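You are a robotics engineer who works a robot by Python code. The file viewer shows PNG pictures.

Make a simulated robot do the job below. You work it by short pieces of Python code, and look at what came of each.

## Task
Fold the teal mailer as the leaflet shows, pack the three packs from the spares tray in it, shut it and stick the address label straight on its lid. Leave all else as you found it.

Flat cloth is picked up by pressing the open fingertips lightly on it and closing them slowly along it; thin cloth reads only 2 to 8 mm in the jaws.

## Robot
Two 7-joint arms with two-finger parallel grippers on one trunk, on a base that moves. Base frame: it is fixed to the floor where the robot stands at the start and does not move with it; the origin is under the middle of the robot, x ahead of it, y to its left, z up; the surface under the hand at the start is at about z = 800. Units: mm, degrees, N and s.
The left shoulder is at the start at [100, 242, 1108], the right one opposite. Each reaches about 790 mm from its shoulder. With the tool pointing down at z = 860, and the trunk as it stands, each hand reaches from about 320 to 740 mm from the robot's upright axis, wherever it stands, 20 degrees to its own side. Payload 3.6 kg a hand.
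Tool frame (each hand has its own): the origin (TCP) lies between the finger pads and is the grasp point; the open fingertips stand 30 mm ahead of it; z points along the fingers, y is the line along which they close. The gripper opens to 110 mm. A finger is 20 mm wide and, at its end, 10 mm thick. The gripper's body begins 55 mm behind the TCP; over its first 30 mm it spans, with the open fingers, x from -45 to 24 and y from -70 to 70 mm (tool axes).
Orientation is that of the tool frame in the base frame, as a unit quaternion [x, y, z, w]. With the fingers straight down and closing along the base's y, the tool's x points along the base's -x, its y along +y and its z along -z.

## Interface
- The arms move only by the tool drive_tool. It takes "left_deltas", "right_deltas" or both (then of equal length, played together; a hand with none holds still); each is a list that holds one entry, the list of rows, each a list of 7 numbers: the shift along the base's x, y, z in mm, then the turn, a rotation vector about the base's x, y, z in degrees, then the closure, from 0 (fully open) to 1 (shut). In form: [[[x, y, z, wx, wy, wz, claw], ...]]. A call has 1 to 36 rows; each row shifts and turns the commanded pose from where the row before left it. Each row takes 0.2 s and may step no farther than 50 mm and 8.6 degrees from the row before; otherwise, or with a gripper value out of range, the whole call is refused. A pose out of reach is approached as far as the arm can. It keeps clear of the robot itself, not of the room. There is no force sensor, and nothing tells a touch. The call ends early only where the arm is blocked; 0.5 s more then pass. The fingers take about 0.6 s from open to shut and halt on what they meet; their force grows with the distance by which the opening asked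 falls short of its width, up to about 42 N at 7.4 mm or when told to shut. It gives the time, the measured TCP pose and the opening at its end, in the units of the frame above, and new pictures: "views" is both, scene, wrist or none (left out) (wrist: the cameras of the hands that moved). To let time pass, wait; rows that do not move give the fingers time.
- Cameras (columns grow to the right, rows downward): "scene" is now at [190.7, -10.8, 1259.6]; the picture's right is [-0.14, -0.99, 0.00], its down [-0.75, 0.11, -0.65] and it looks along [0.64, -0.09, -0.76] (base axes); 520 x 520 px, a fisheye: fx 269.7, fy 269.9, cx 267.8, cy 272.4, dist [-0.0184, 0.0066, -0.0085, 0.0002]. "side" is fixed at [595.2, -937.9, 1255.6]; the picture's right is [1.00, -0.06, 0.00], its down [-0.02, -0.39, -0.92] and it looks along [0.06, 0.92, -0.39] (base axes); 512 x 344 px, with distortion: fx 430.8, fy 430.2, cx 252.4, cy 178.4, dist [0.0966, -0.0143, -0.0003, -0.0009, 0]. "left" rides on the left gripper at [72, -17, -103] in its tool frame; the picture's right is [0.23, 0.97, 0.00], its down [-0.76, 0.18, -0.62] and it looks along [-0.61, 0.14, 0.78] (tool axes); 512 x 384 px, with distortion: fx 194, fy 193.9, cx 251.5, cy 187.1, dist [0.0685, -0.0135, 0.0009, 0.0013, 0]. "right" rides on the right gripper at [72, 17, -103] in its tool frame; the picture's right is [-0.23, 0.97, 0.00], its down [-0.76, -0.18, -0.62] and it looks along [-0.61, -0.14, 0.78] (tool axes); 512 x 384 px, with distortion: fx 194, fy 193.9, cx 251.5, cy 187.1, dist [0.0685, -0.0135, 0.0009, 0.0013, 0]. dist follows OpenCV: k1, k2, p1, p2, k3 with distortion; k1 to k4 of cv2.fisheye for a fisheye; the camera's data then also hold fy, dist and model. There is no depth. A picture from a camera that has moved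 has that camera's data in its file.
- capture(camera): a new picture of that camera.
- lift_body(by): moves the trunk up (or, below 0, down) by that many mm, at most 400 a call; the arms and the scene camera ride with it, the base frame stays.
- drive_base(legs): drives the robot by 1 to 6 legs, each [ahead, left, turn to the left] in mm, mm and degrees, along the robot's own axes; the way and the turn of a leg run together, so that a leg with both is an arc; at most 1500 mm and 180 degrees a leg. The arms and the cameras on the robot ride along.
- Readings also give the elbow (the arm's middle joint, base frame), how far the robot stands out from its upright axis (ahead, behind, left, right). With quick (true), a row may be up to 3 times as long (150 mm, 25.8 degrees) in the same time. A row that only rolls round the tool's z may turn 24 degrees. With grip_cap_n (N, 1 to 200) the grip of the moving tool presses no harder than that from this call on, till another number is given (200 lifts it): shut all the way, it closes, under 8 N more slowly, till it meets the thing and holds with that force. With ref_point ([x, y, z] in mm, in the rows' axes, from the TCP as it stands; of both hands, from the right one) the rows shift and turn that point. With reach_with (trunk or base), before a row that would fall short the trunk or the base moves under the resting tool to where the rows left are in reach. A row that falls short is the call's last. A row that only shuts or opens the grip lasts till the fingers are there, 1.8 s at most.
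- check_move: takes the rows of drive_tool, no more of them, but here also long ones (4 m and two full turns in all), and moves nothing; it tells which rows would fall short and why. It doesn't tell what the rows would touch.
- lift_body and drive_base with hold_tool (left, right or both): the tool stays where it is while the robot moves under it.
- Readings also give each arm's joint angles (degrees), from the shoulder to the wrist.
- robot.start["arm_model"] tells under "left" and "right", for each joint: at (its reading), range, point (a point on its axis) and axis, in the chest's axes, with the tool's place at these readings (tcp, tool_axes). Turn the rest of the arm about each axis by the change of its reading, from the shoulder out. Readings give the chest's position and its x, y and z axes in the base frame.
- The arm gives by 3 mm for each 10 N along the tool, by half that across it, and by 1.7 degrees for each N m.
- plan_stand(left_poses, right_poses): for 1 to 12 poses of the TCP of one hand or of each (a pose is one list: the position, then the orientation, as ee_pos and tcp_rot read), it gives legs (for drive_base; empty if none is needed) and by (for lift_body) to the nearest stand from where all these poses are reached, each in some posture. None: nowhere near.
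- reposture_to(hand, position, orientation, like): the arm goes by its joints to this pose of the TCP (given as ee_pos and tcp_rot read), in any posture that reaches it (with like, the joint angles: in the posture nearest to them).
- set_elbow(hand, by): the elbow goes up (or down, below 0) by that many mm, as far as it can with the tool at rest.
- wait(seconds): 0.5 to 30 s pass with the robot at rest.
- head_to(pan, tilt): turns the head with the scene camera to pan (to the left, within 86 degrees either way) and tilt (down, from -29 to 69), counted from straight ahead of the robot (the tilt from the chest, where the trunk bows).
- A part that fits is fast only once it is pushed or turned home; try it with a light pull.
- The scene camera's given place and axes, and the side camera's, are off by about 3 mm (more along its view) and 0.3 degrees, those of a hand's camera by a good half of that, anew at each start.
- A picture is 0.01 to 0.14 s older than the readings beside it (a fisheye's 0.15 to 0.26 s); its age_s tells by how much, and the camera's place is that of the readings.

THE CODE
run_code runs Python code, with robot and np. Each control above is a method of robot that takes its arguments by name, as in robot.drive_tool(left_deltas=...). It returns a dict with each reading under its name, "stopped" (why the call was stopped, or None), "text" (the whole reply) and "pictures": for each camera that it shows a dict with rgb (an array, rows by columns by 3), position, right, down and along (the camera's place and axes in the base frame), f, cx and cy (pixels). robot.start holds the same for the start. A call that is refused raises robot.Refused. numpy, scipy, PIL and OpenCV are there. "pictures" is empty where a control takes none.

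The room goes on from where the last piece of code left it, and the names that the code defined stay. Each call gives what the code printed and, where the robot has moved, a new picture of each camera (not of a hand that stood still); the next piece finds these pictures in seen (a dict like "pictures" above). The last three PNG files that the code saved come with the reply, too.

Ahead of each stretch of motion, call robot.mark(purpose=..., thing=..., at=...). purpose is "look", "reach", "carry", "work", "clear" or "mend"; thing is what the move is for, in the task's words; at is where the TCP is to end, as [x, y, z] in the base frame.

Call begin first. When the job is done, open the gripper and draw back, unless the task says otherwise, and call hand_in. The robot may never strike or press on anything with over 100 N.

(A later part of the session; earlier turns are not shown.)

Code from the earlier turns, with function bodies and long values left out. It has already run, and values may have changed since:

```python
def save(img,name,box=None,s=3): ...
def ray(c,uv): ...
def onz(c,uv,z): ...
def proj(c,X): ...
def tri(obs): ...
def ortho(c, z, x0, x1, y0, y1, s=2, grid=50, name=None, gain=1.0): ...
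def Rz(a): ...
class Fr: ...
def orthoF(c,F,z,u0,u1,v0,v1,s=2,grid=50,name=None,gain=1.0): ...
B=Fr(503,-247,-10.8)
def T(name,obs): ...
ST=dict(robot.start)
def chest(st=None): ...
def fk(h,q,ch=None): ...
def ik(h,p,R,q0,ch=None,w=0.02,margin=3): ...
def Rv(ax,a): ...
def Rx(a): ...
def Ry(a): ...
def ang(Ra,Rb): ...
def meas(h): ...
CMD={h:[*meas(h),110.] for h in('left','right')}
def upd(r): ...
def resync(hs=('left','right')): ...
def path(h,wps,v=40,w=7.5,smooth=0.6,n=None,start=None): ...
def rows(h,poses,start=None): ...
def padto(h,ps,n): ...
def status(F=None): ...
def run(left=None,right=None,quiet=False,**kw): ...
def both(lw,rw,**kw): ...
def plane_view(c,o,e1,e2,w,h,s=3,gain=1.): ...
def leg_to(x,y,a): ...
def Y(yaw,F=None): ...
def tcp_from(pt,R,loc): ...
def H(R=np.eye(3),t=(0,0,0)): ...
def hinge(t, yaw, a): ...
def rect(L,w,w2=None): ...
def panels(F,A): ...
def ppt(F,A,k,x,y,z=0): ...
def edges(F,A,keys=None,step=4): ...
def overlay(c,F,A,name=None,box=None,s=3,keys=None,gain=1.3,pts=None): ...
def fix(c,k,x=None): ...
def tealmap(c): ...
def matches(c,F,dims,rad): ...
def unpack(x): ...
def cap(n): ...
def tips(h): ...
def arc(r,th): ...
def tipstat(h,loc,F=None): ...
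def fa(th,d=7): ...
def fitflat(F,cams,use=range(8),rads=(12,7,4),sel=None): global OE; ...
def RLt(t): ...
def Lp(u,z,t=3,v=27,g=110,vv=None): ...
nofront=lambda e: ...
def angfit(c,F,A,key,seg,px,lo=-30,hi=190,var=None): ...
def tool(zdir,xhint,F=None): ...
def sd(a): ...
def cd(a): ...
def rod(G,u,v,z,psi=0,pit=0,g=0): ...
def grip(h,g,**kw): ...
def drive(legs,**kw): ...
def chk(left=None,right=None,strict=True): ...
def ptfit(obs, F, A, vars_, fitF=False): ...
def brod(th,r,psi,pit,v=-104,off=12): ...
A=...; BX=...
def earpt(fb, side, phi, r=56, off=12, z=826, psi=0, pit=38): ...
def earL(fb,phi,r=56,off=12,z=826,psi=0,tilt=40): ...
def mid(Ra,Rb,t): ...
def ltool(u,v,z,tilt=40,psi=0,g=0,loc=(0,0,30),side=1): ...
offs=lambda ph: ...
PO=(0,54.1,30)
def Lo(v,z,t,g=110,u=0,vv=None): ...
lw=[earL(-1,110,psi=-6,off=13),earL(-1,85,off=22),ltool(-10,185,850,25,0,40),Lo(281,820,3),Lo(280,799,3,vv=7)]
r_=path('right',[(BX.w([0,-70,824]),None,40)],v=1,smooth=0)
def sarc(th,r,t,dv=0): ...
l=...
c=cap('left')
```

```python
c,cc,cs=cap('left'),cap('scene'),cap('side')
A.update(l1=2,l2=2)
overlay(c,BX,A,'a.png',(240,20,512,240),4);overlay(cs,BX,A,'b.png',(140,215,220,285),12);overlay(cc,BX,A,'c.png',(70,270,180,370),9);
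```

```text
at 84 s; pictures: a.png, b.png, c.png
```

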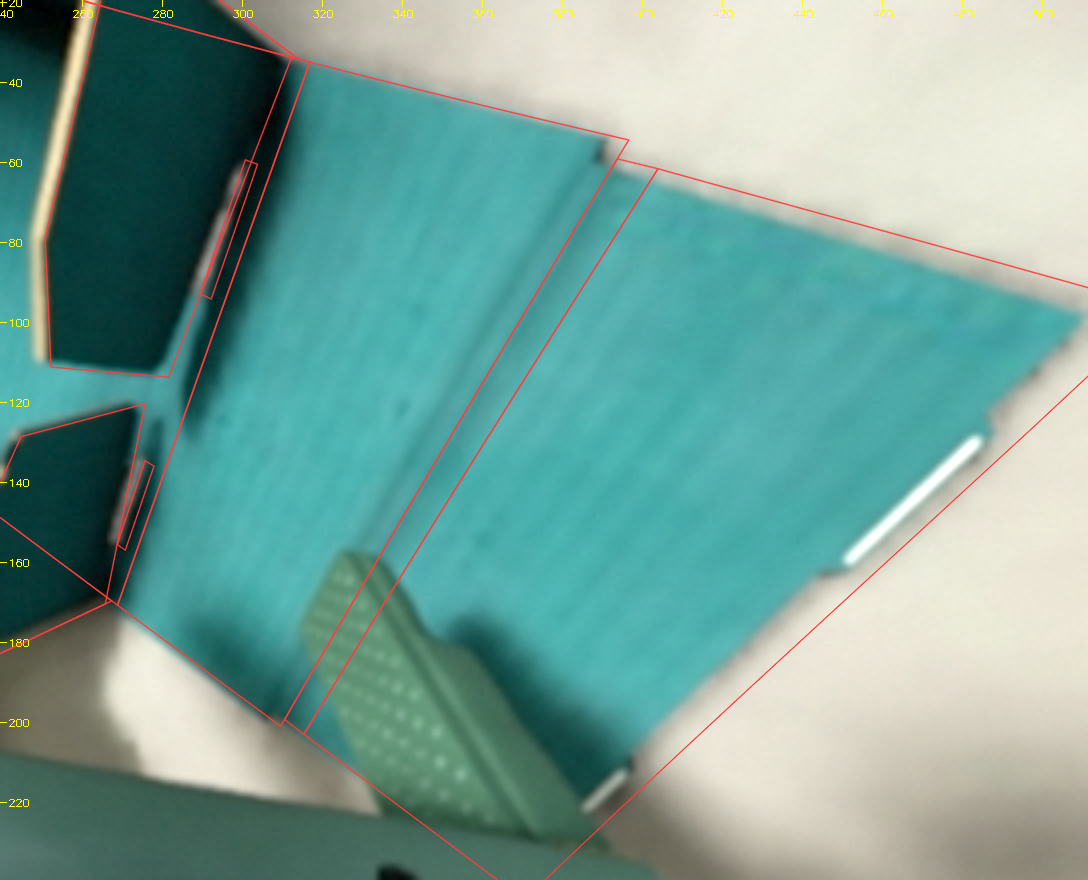

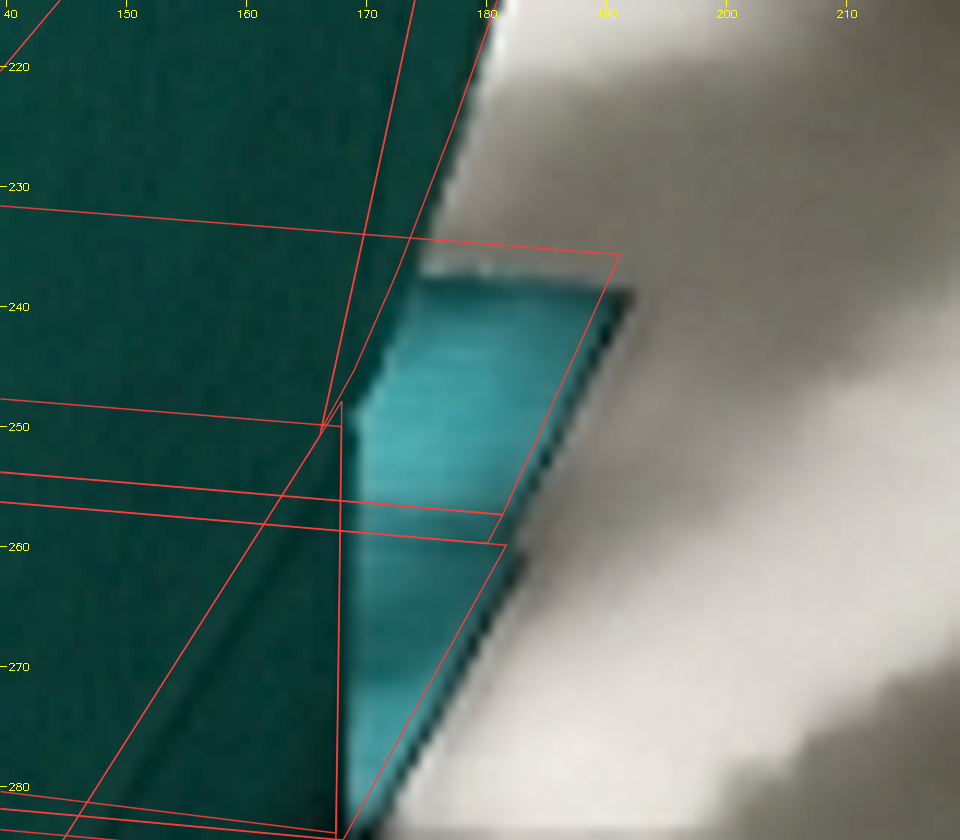

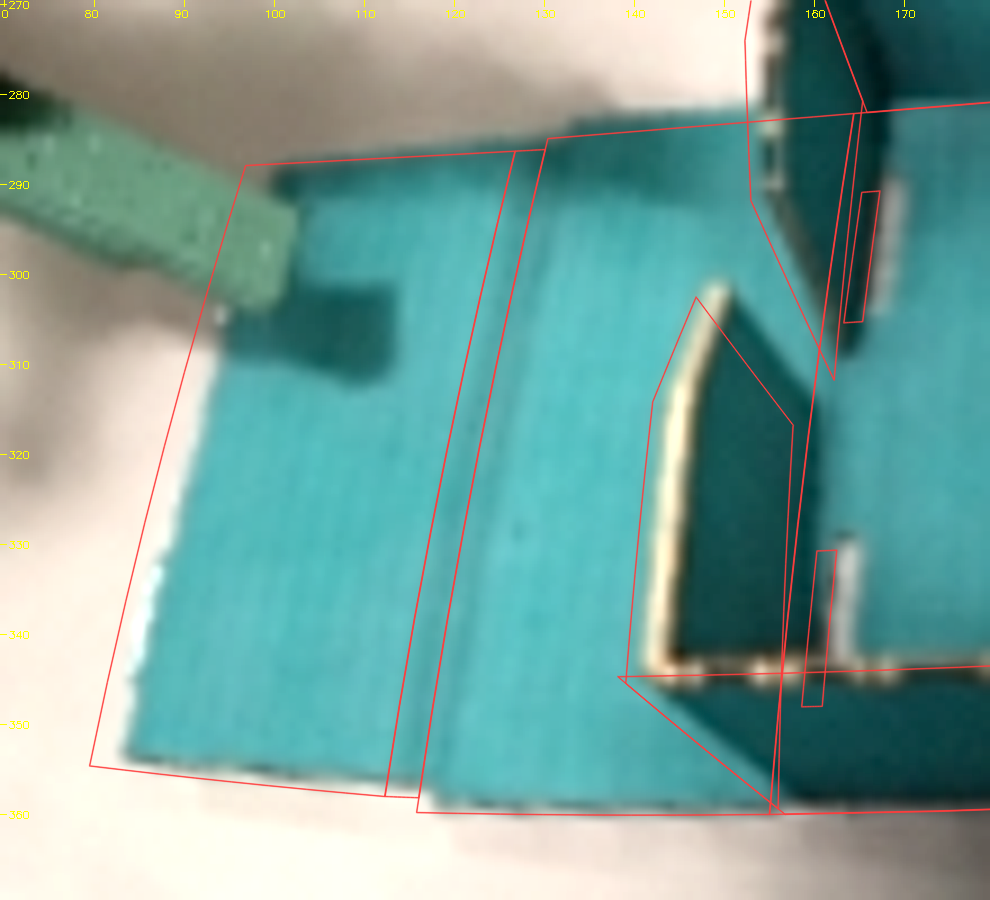

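```python
p=BX.w([0.8,-3.8,0]);BX=Fr(p[0],p[1],BX.a);A.update(l1=0,l2=0)
piv=CMD['right'][0].copy()
def rotp(w,a,piv=piv):
    R=Rz(a);p=np.array(w[0]);q=R@(p-piv)+piv;q[2]=p[2];return [q,R@w[1],w[2]]
w0=ltool(91,247,800.2,6)
lw=[ltool(60,235,870,25,0,40),ltool(92,247,830,6),w0+(10,)]
l=path('left',lw,v=32,smooth=0.4);chk(l)
robot.mark(purpose='mend',thing='teal mailer left side wall',at=rotp(w0,14)[0].tolist())
run(l,quiet=True)
wr=[CMD['right'][0]+[0,0,3.5],CMD['right'][1],40]
aa=[1,2.5,4.5,6.5,8.5,10.5,12.5,13.7,14.2]
l=[rotp(w0,a) for a in aa];r_=[rotp(wr,max(a-1.2,0)) for a in aa];chk(l,r_)
run(l,r_)
o=rotp([BX.o,np.eye(3),0],13)[0];BX=Fr(o[0],o[1],BX.a+13)
overlay(cap('scene'),BX,A,'b.png',(40,200,420,400),3.2);overlay(cap('left'),BX,A,'a.png',(60,0,460,260),2.5);
```

```text
check: 10 every row is in reach
check: 9 every row is in reach
left tcp(F) [-58.5  59.8 831.8] meas-cmd(F) [-0.2  0.2  1.8] rot err [ 0.2 -0.  -0.2] gap 0.0 q [ 130   61 -121  118  121  -83   89] elb [-250.  285. 1090.]
right tcp(F) [ -80.6 -267.4  832.7] meas-cmd(F) [-0.2  1.6  5.2] rot err [0.1 0.  0. ] gap 40.0 q [ 110   23  -95  111 -122  103 -136] elb [-120. -554. 1044.]
t 88.0 base [-75.2, -353.8, -10.9] chest [33.5, -375.4, 1045.8] stopped None
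at 88 s; pictures: scene, right, left, side, b.png, a.png
```

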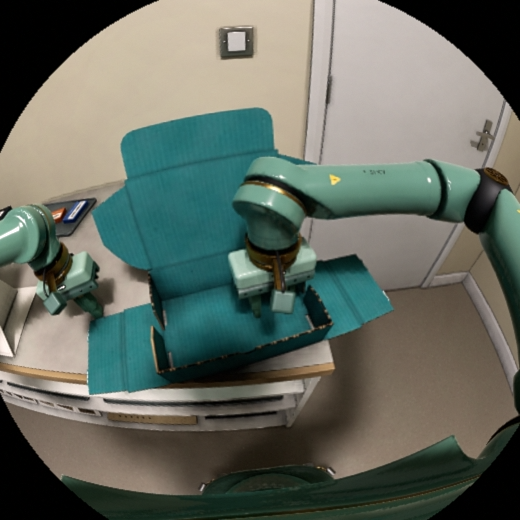

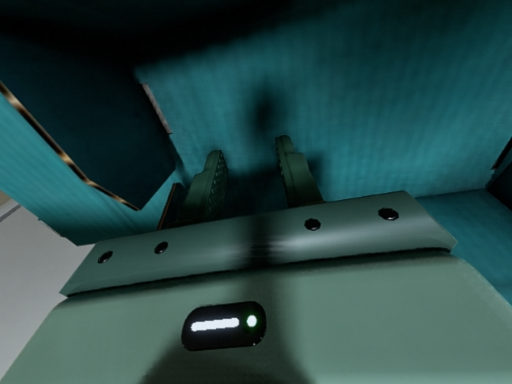

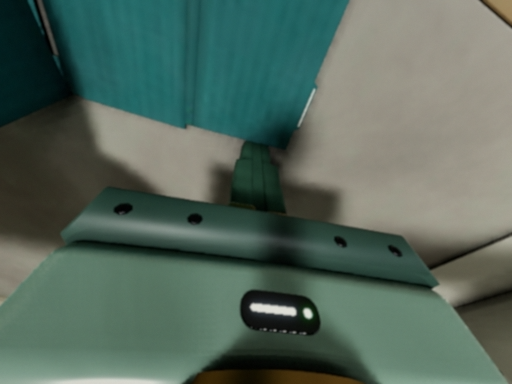

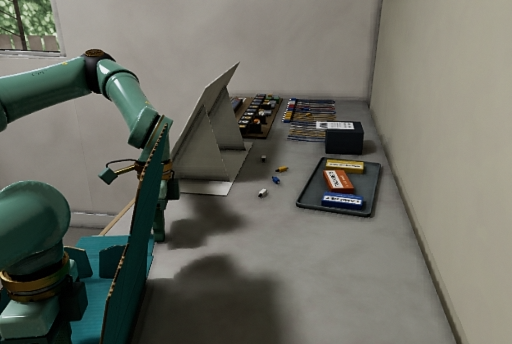

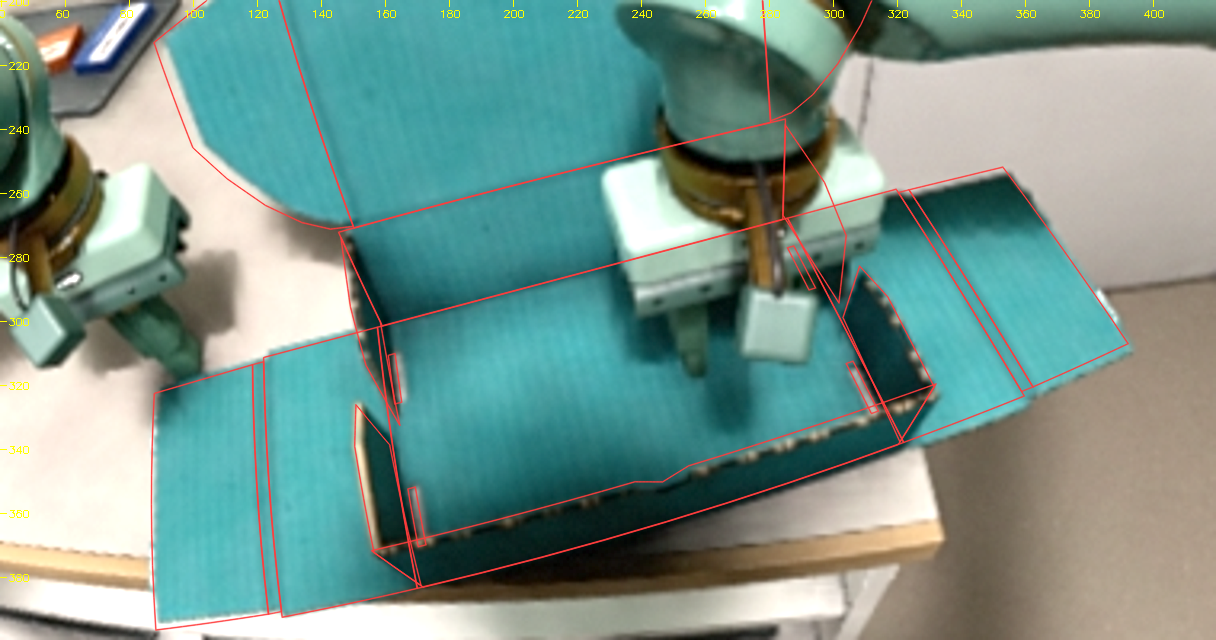

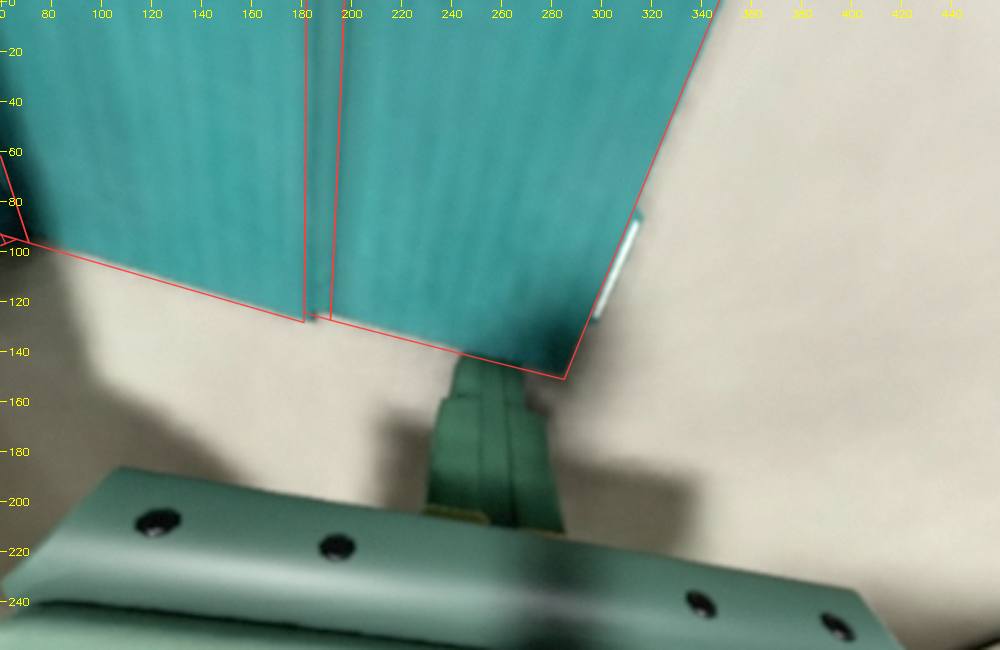

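```python
cc,c=cap('scene'),cap('left')
BX,A=ptfit([(cc,'l2',(68.5,-73.5),(87,322)),(cc,'l2',(68.5,73.5),(88,393.5)),(cc,'base',(-41.5,117),(170,360)),(cc,'base',(-41.5,-117),(309,322)),(cc,'r',(73,-78.5),(360.5,326)),(cc,'r',(73,78.5),(319.5,259.5)),(cc,'l',(73,78.5),(127.5,391.5)),(c,'l2',(68.5,-73.5),(285.5,149.5))],BX,A,[],fitF=True)
print(B.l(BX.o),BX.a)
E=BX.l(B.w([[-178+0.026*v,v,800] for v in(150,80,0,-80,-300)]));print(E)
def sim(h,ps,every=3):
    q=ST[h+'_joint angles']
    for i,(p,R,g) in enumerate(ps):
        q,e=ik(h,p,R,q)
        if i%every==0 or i==len(ps)-1:
            P_=fk(h,q)[2];print(i,q.round(),round(e,1),'elbow',B.l(P_[3]).round(),'wrist',B.l(P_[5]).round())
U0=-63
lw=[ltool(80,265,835,15,0,30),Lo(300,835,40,110,-30),Lo(292,800,55,110,U0-3),Lo(280,786,55,110,U0-3),Lo(262,787,55,110,U0,20)]
lw2=[Lo(240,800,55,110,U0),Lo(213,814,55,110,U0),Lo(191,830,55,110,U0+8),Lo(173,842,55,110,U0+25)]
l=path('left',lw,v=32,smooth=0.4);l2=path('left',lw2,v=18,smooth=0.4,start=l[-1]);chk(l+l2,strict=False);sim('left',l+l2)
```

```text
{} [-1.5  1.1 -0.3] res [ 1.1  0.4  0.2  2.9 -1.   1.6 -0.3 -0.3 -0.9 -1.2  0.4  0.1 -0.6  1.3 -1.3  1.5]
[ -94.1 -203.2    0. ] 0.02190905937725013
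[[ -12.3  361.9  800. ]
 [ -27.2  293.5  800. ]
 [ -44.3  215.3  800. ]
 [ -61.3  137.1  800. ]
 [-108.3  -77.9  800. ]]
check: 18 left hand would fall short: row 13, 14, 15 (row 13: joint 4 at its end (1 is at the shoulder); short by 14.0 mm and 0.0 degrees; the last pose is in reach with the trunk moved by 50.0 mm; with reach_with the robot looks for a place from which the rows are in reach)
0 [ 130.   65. -119.  119.  123.  -83.   85.] 0.0 elbow [-268.  299. 1087.] wrist [ -68.   97. 1030.]
3 [ 134.   87. -115.  131.  132.  -79.   73.] 0.0 elbow [-373.  338. 1047.] wrist [-144.  161. 1046.]
6 [ 135.  111. -121.  139.  140.  -74.   53.] 0.0 elbow [-486.  329.  987.] wrist [-225.  205.  999.]
9 [ 137.  111. -133.  141.  135.  -63.   45.] 0.0 elbow [-487.  326.  977.] wrist [-233.  189.  958.]
12 [ 127.  100. -125.  141.  138.  -52.   43.] 12.6 elbow [-437.  339. 1014.] wrist [-211.  163.  971.]
15 [ 94.  89. -87. 141. 136. -46.  51.] 17.2 elbow [-380.  339. 1033.] wrist [-185.  128.  997.]
17 [ 80.  84. -69. 141. 129. -47.  62.] 10.8 elbow [-359.  335. 1023.] wrist [-177.  111. 1010.]
at 88 s; pictures: scene, side
```

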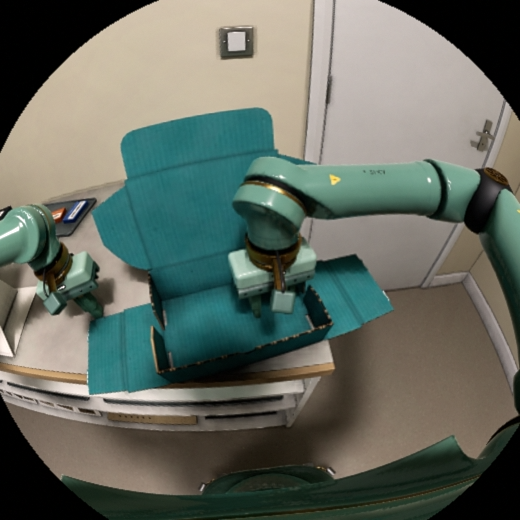

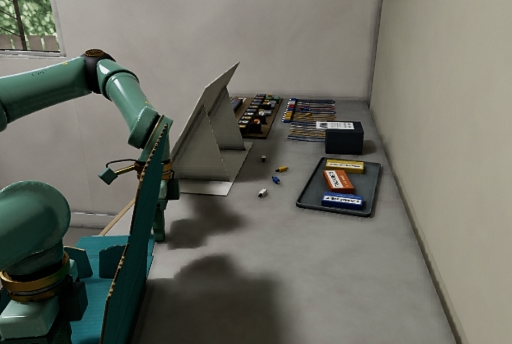

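```python
robot.mark(purpose='reach',thing='teal mailer left side wall',at=lw[-1][0].tolist())
r=robot.lift_body(by=70,hold_tool='right');upd(r);print(r['stopped'])
oldR=list(CMD['right']);resync(['left']);status()
def Lo(v,z,t,g=110,u=0,vv=None,psi=0):
    w=ltool(u,v,z,t,psi,g,(0,min(g,108.2)/2,30));return w+(vv,) if vv else w
lw=[Lo(298,845,38,110,-20,psi=-6),Lo(292,802,55,110,U0-2,psi=-10),Lo(280,786,55,110,U0-2,psi=-10),Lo(262,787,55,110,U0,20,psi=-10)]
lw2=[Lo(240,800,55,110,U0,psi=-10),Lo(213,814,55,110,U0,psi=-10),Lo(191,830,55,110,U0+12,psi=-8),Lo(173,842,55,110,U0+35,psi=-5)]
l=path('left',lw,v=32,smooth=0.4);l2=path('left',lw2,v=18,smooth=0.4,start=l[-1]);chk(l+l2,strict=False);sim('left',l+l2)
```

```text
None
left tcp(F) [-56.9  60.4 899.8] meas-cmd(F) [0. 0. 0.] rot err [0. 0. 0.] gap 0.0 q [108  60 -99 111 122 -95  92] elb [-263.  283. 1120.]
right tcp(F) [ -80.5 -267.4  832.7] meas-cmd(F) [-0.1  1.6  5.2] rot err [0.1 0.  0. ] gap 40.0 q [  99   21 -100  103 -125   95 -138] elb [-148. -544. 1080.]
t 89.7 base [-75.1, -353.8, -10.9] chest [5.1, -369.9, 1110.7] stopped None
check: 18 every row is in reach
0 [107.  64. -98. 114. 122. -92.  88.] 0.0 elbow [-280.  293. 1113.] wrist [ -74.   91. 1087.]
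3 [101.  82. -96. 126. 126. -73.  65.] 0.0 elbow [-373.  332. 1101.] wrist [-148.  154. 1067.]
6 [  94.   94. -104.  127.  144.  -58.   25.] 0.0 elbow [-441.  341. 1098.] wrist [-203.  208.  999.]
9 [  91.   90. -110.  126.  148.  -49.   12.] 0.0 elbow [-418.  339. 1090.] wrist [-207.  192.  958.]
12 [  93.   86. -108.  130.  141.  -45.   23.] 0.0 elbow [-397.  337. 1089.] wrist [-200.  156.  978.]
15 [  97.   80. -107.  132.  134.  -40.   36.] 0.0 elbow [-364.  330. 1090.] wrist [-183.  121. 1003.]
17 [  99.   77. -107.  131.  131.  -38.   42.] 0.0 elbow [-347.  324. 1092.] wrist [-169.  110. 1013.]
at 90 s; pictures: scene, left, side
```

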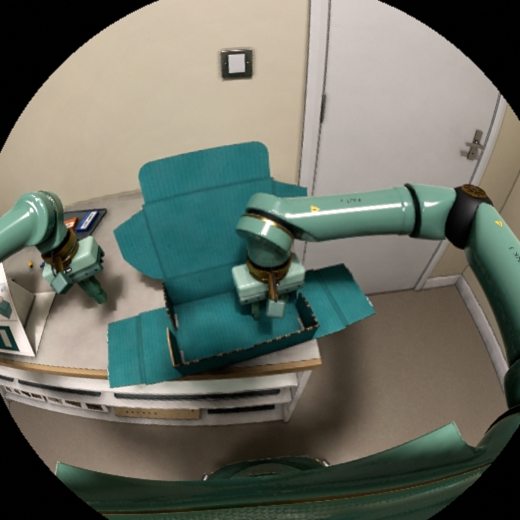

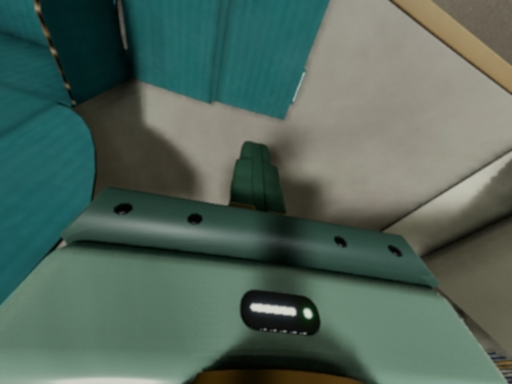

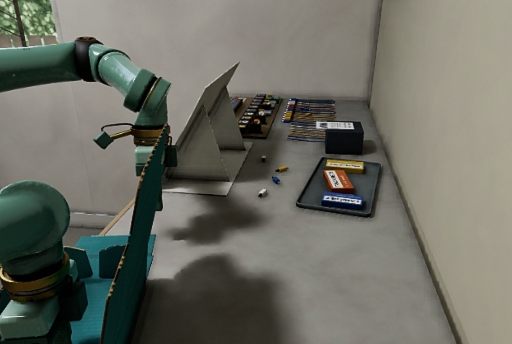

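```python
robot.mark(purpose='reach',thing='teal mailer left side wall',at=lw[-1][0].tolist())
run(l,quiet=True)
robot.mark(purpose='work',thing='teal mailer left side wall',at=lw2[-1][0].tolist())
run(l2);tipstat('left',PO)
A.update(l=42,l1=5,l2=5)
overlay(cap('scene'),BX,A,'b.png',(60,220,300,400),4.5);overlay(cap('left'),BX,A,'a.png',(60,0,512,260),2.5);
```

```text
left tcp(F) [-155.2  -44.2  904.5] meas-cmd(F) [-1.8  0.8  1. ] rot err [0.6 0.1 0.3] gap 109.9 q [  97   78 -104  132  129  -38   45] elb [-348.  327. 1092.]
right tcp(F) [ -79.6 -267.6  832.7] meas-cmd(F) [0.8 1.5 5.2] rot err [ 0.  -0.1 -0.2] gap 40.1 q [  98   21 -100  103 -126   95 -138] elb [-145. -541. 1078.]
t 94.0 base [-75.1, -353.8, -10.9] chest [5.8, -370.0, 1111.3] stopped None
tip meas [-29.6 174.7 843. ] cmd [-28. 173. 842.]
at 94 s; pictures: scene, left, side, b.png, a.png
```

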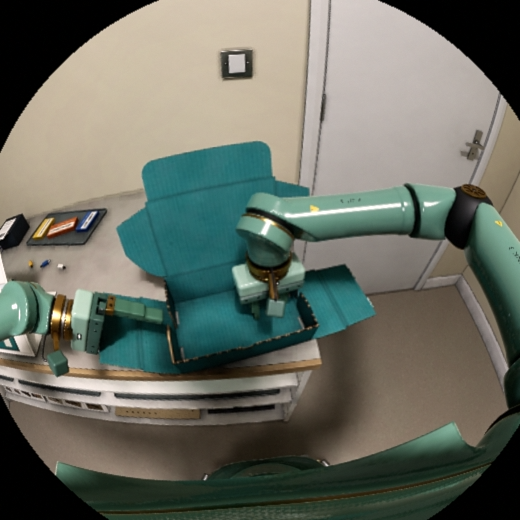

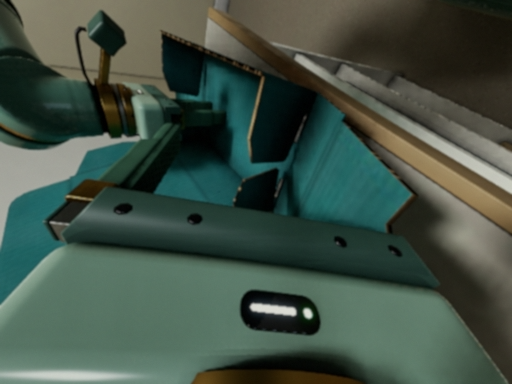

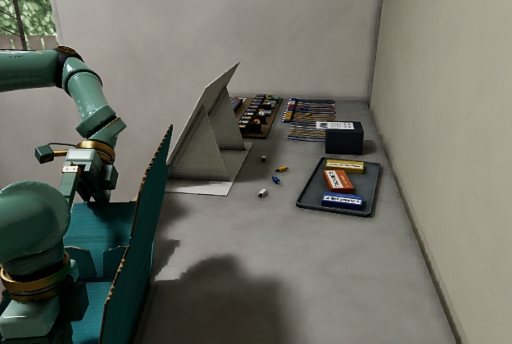

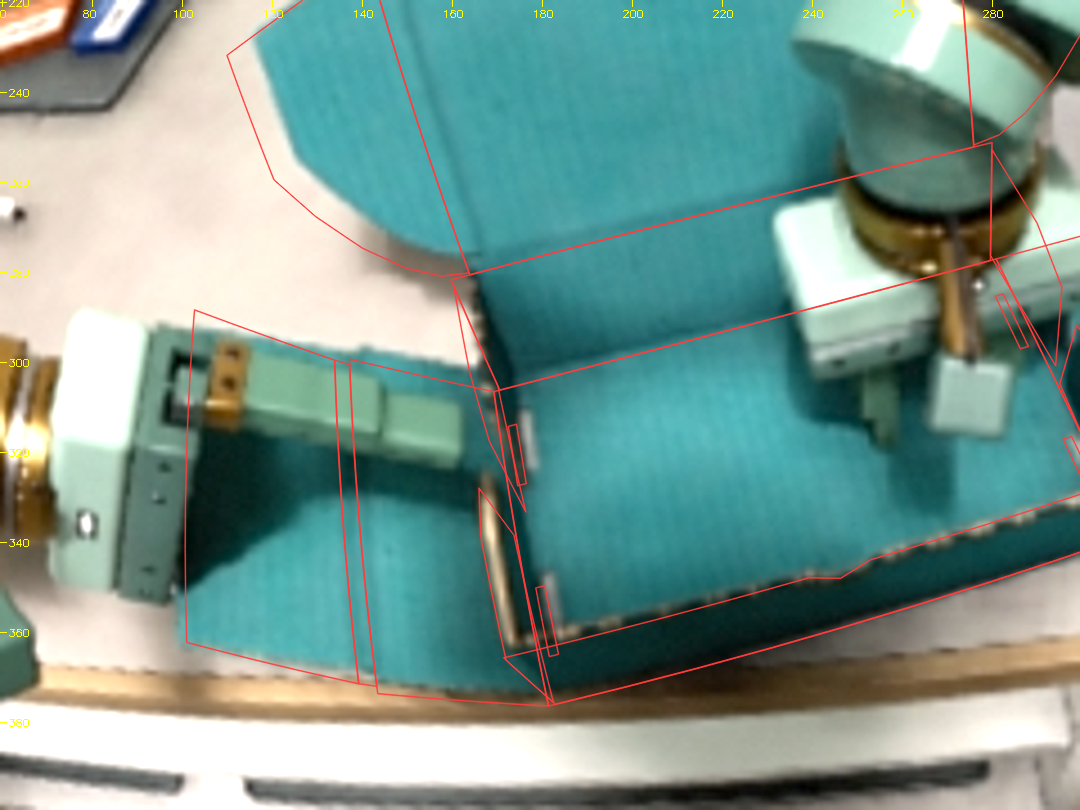

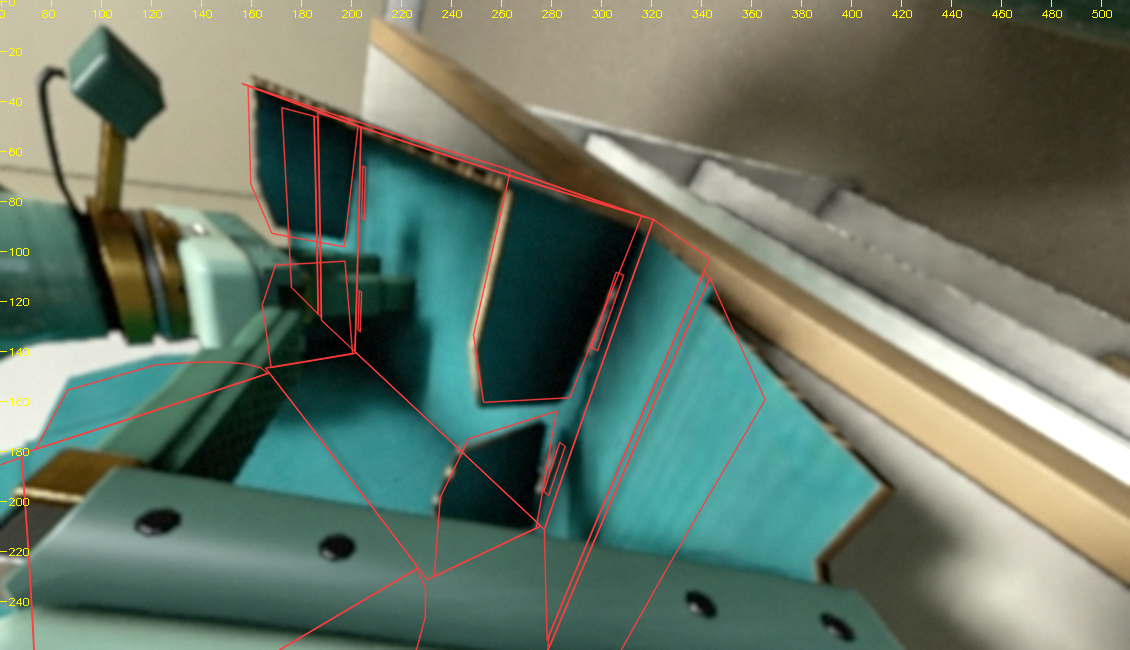

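```python
cc,c=cap('scene'),cap('left')
A.update(l=38,l1=1,l2=1)
BX,A=ptfit([(cc,'base',(-41.5,117),(182,354)),(cc,'base',(41.5,117),(177.5,317.5)),(cc,'base',(-78.5,123.5),(181.5,374)),(cc,'r2',(68.5,-73.5),(374.5,311)),(cc,'r2',(68.5,73.5),(345,263.5)),(cc,'l2',(68.5,73.5),(99,360)),(c,'l2',(68.5,73.5),(414,195)),(c,'l',(73,78.5),(343.5,112))],BX,A,['l','l2'],fitF=True)
overlay(cc,BX,A,'b.png',(80,230,400,390),3.8);overlay(c,BX,A,'a.png',(140,0,512,260),2.5);
```

```text
{'l': 38.7, 'l2': -2.7} [ 2.4 -3.2 -1.6] res [-0.4  0.5 -1.4  0.2 -0.2 -0.7  0.5  3.3 -1.3  0.1  0.3  2.9  0.1 -1.9 -0.8  4.1]
at 94 s; pictures: b.png, a.png
```

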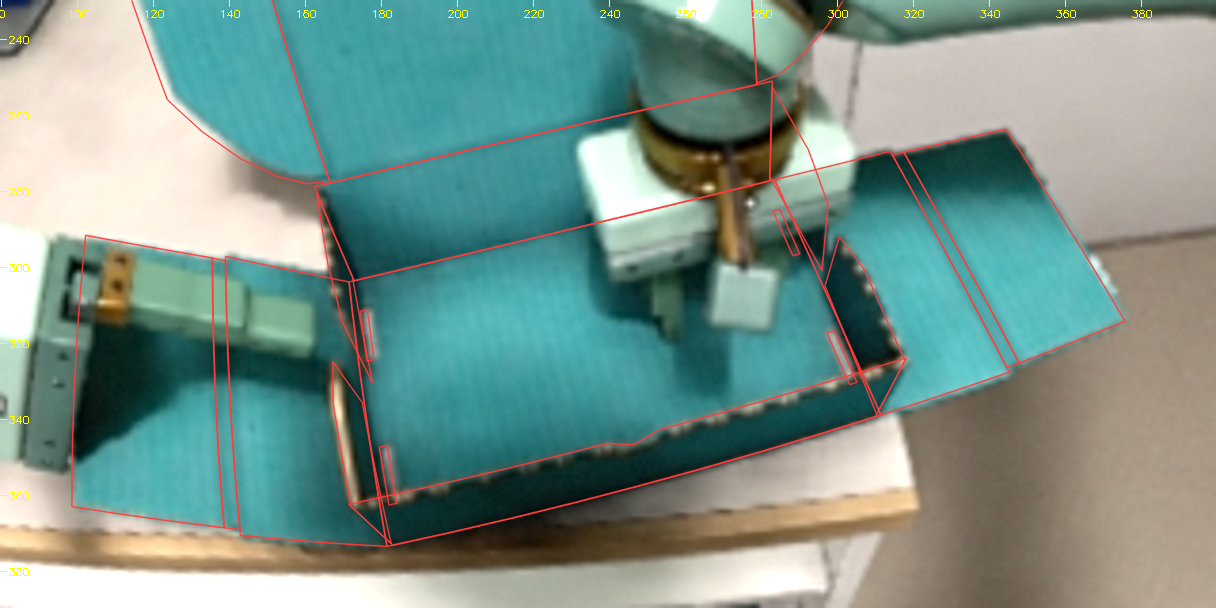

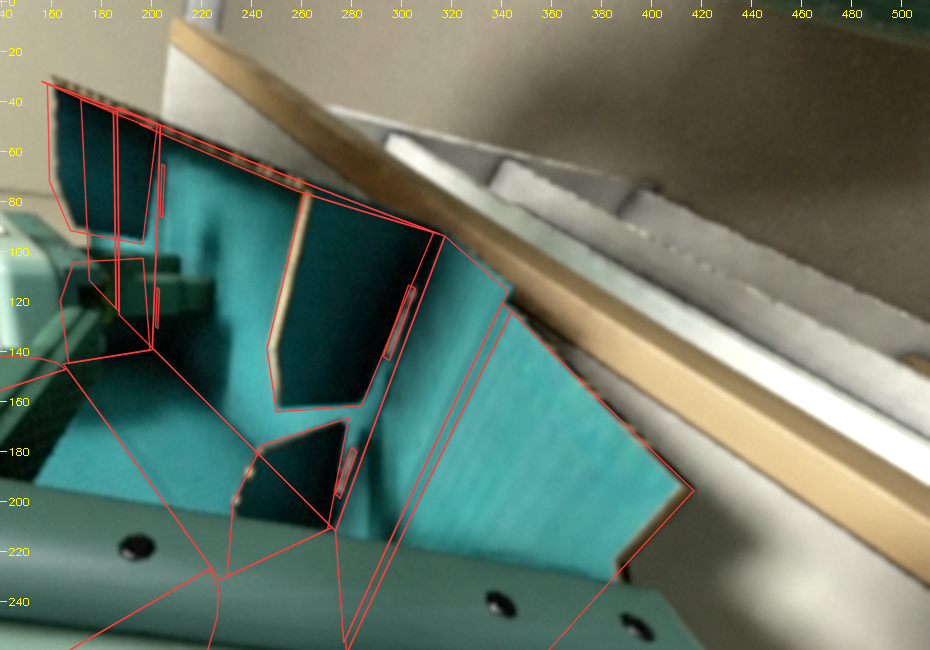

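```python
print(BX.l(meas('right')[0]))
lw=[Lo(170,868,57,110,-8,psi=-2),Lo(150,890,61,108,0),Lo(124,901,65,100,0),Lo(106.5,905,65,80,0)]
l=path('left',lw,v=16,smooth=0.4)
r_=path('right',[(CMD['right'][0]+[0,0,-3.5],None,40)],v=2,smooth=0)
chk(l,r_)
robot.mark(purpose='work',thing='teal mailer left side wall',at=lw[-1][0].tolist())
run(l,r_);tipstat('left',(0,40,30))
A.update(l=90,l1=20,l2=20)
overlay(cap('scene'),BX,A,'b.png',(80,230,300,390),5);overlay(cap('left'),BX,A,'a.png',(100,0,460,260),3);
```

```text
[  1.5 -62.7 832.7]
check: 8 every row is in reach
left tcp(F) [-110.2  -89.1  955.8] meas-cmd(F) [-0.3  1.5  1.9] rot err [ 0.4 -0.3  0.2] gap 80.1 q [ 96  70 -97 128 136 -30  43] elb [-307.  308. 1089.]
right tcp(F) [ -79.4 -267.3  832.6] meas-cmd(F) [1.  1.8 8.6] rot err [ 0.1 -0.4 -0.2] gap 40.1 q [  98   21 -100  103 -126   95 -137] elb [-145. -541. 1078.]
t 95.8 base [-75.1, -353.8, -10.9] chest [5.6, -370.0, 1111.3] stopped None
tip meas [  0.3 108.3 906.8] cmd [ -0.  106.5 905. ]
at 96 s; pictures: scene, left, side, b.png, a.png
```

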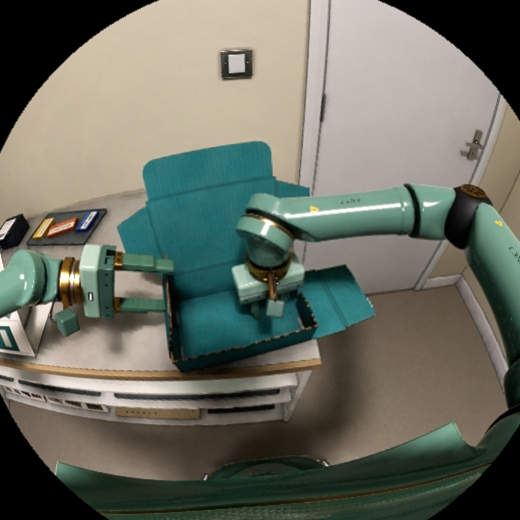

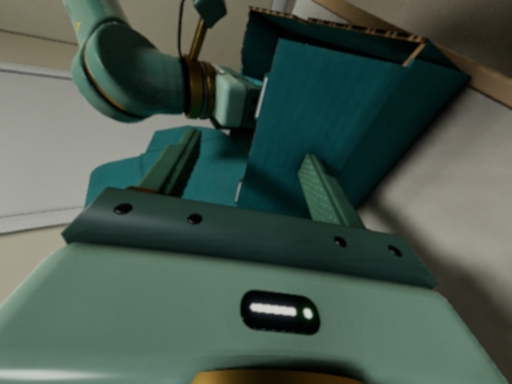

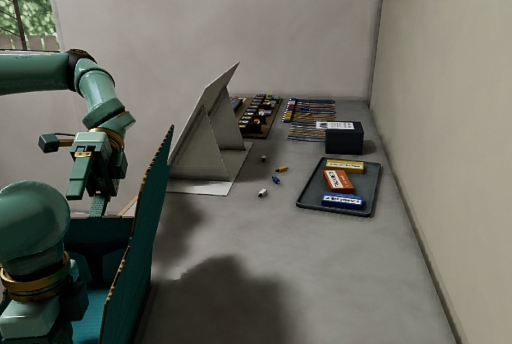

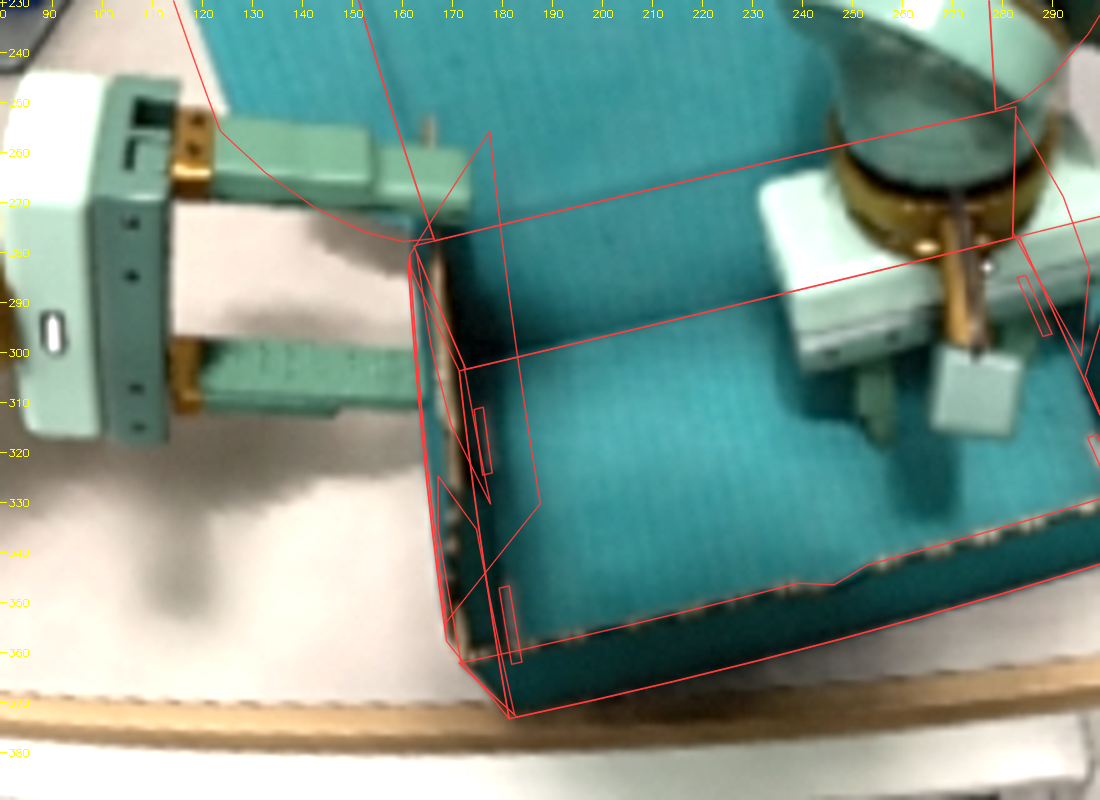

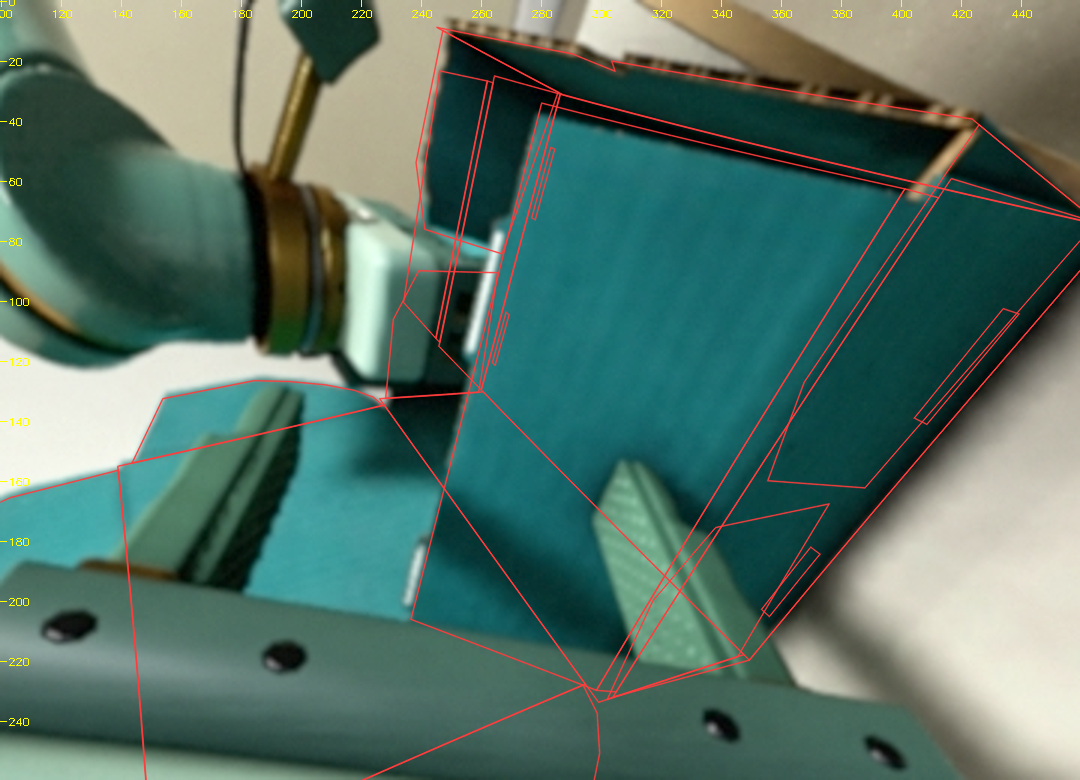

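```python
cc,c,cs=cap('scene'),cap('left'),cap('side')
_,A2=ptfit([(cc,'l2',(68.5,-73.5),(165.5,253)),(c,'l2',(68.5,73.5),(280,38)),(c,'l1',(3.7,75.5),(406,64))],BX,A,['l','l2'])
overlay(c,BX,A2,'a.png',(200,0,480,240),3.5);overlay(cs,BX,A2,'b.png',(40,150,200,320),5.5);
```

```text
{'l': 90.6, 'l2': 1.9}  res [ 0.7  1.2  2.4 -3.4 -0.6 -0.4]
at 96 s; pictures: a.png, b.png
```

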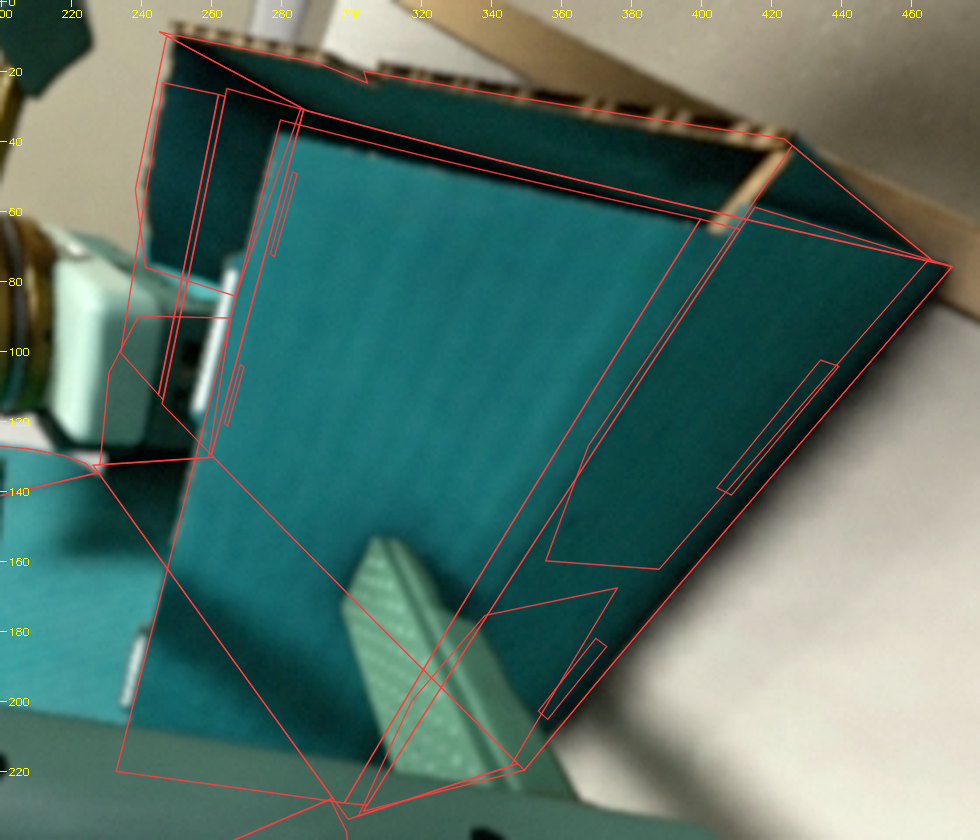

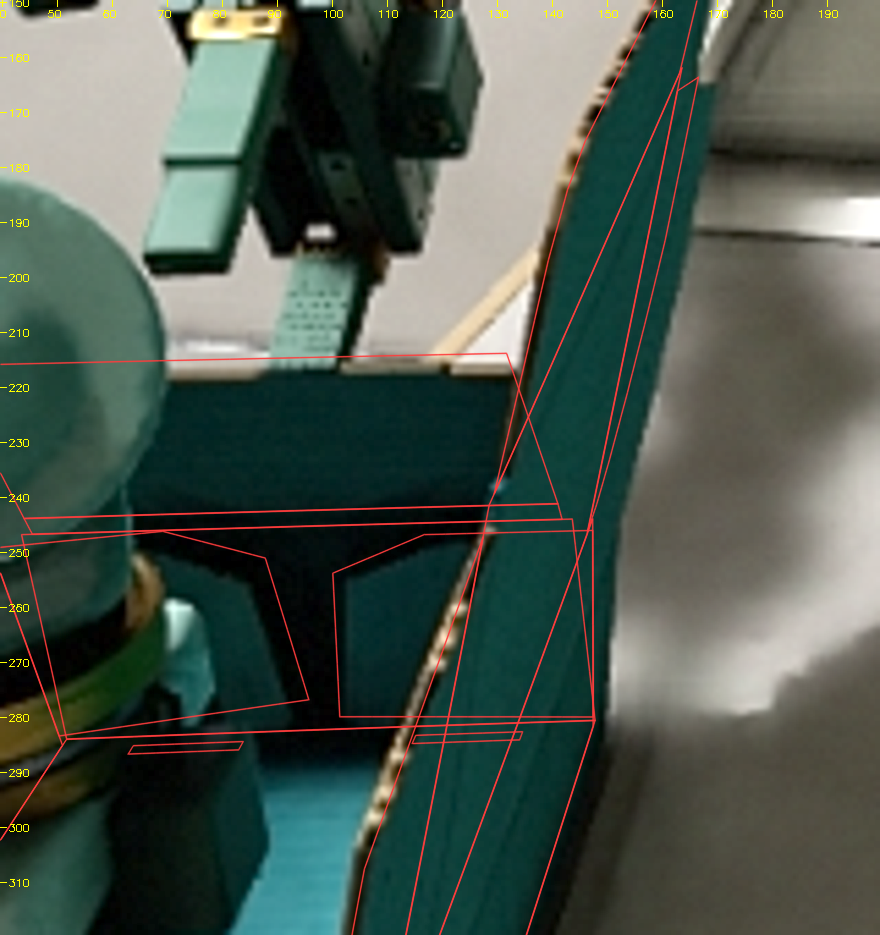

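```python
def Li(v,z,t,g,u=0,vv=None,side=1):
    # inner pad's edge at (v,z)
    w=ltool(u,side*v,z,t,0,g,(0,-side*g/2,30),side);return w+(vv,) if vv else w
lw=[Lo(98,902,65,72,0),Lo(96,900,60,40,0),Li(76,913,43,30)]
l=path('left',lw,v=10,smooth=0.3);chk(l)
robot.mark(purpose='work',thing='teal mailer left inner wall',at=lw[-1][0].tolist())
run(l);tipstat('left',(0,-15,30))
A.update(l=90,l1=28,l2=28)
overlay(cap('scene'),BX,A,'b.png',(80,230,300,390),5);overlay(cap('left'),BX,A,'a.png',(100,0,460,260),3);
```

```text
check: 6 every row is in reach
left tcp(F) [-108.9 -101.   927.3] meas-cmd(F) [-0.6 -1.2  2.6] rot err [ 0.2 -0.7  0.3] gap 29.7 q [ 118   58 -115  129  111  -39   81] elb [-260.  277. 1139.]
right tcp(F) [ -79.5 -267.3  832.6] meas-cmd(F) [0.9 1.7 8.6] rot err [ 0.1 -0.4 -0.1] gap 40.1 q [  99   21 -100  103 -126   96 -137] elb [-147. -545. 1077.]
t 97.9 base [-75.1, -353.8, -10.9] chest [6.8, -369.5, 1108.0] stopped None
tip meas [ -0.4  75.  915.5] cmd [ -0.  76. 913.]
at 98 s; pictures: scene, left, side, b.png, a.png
```

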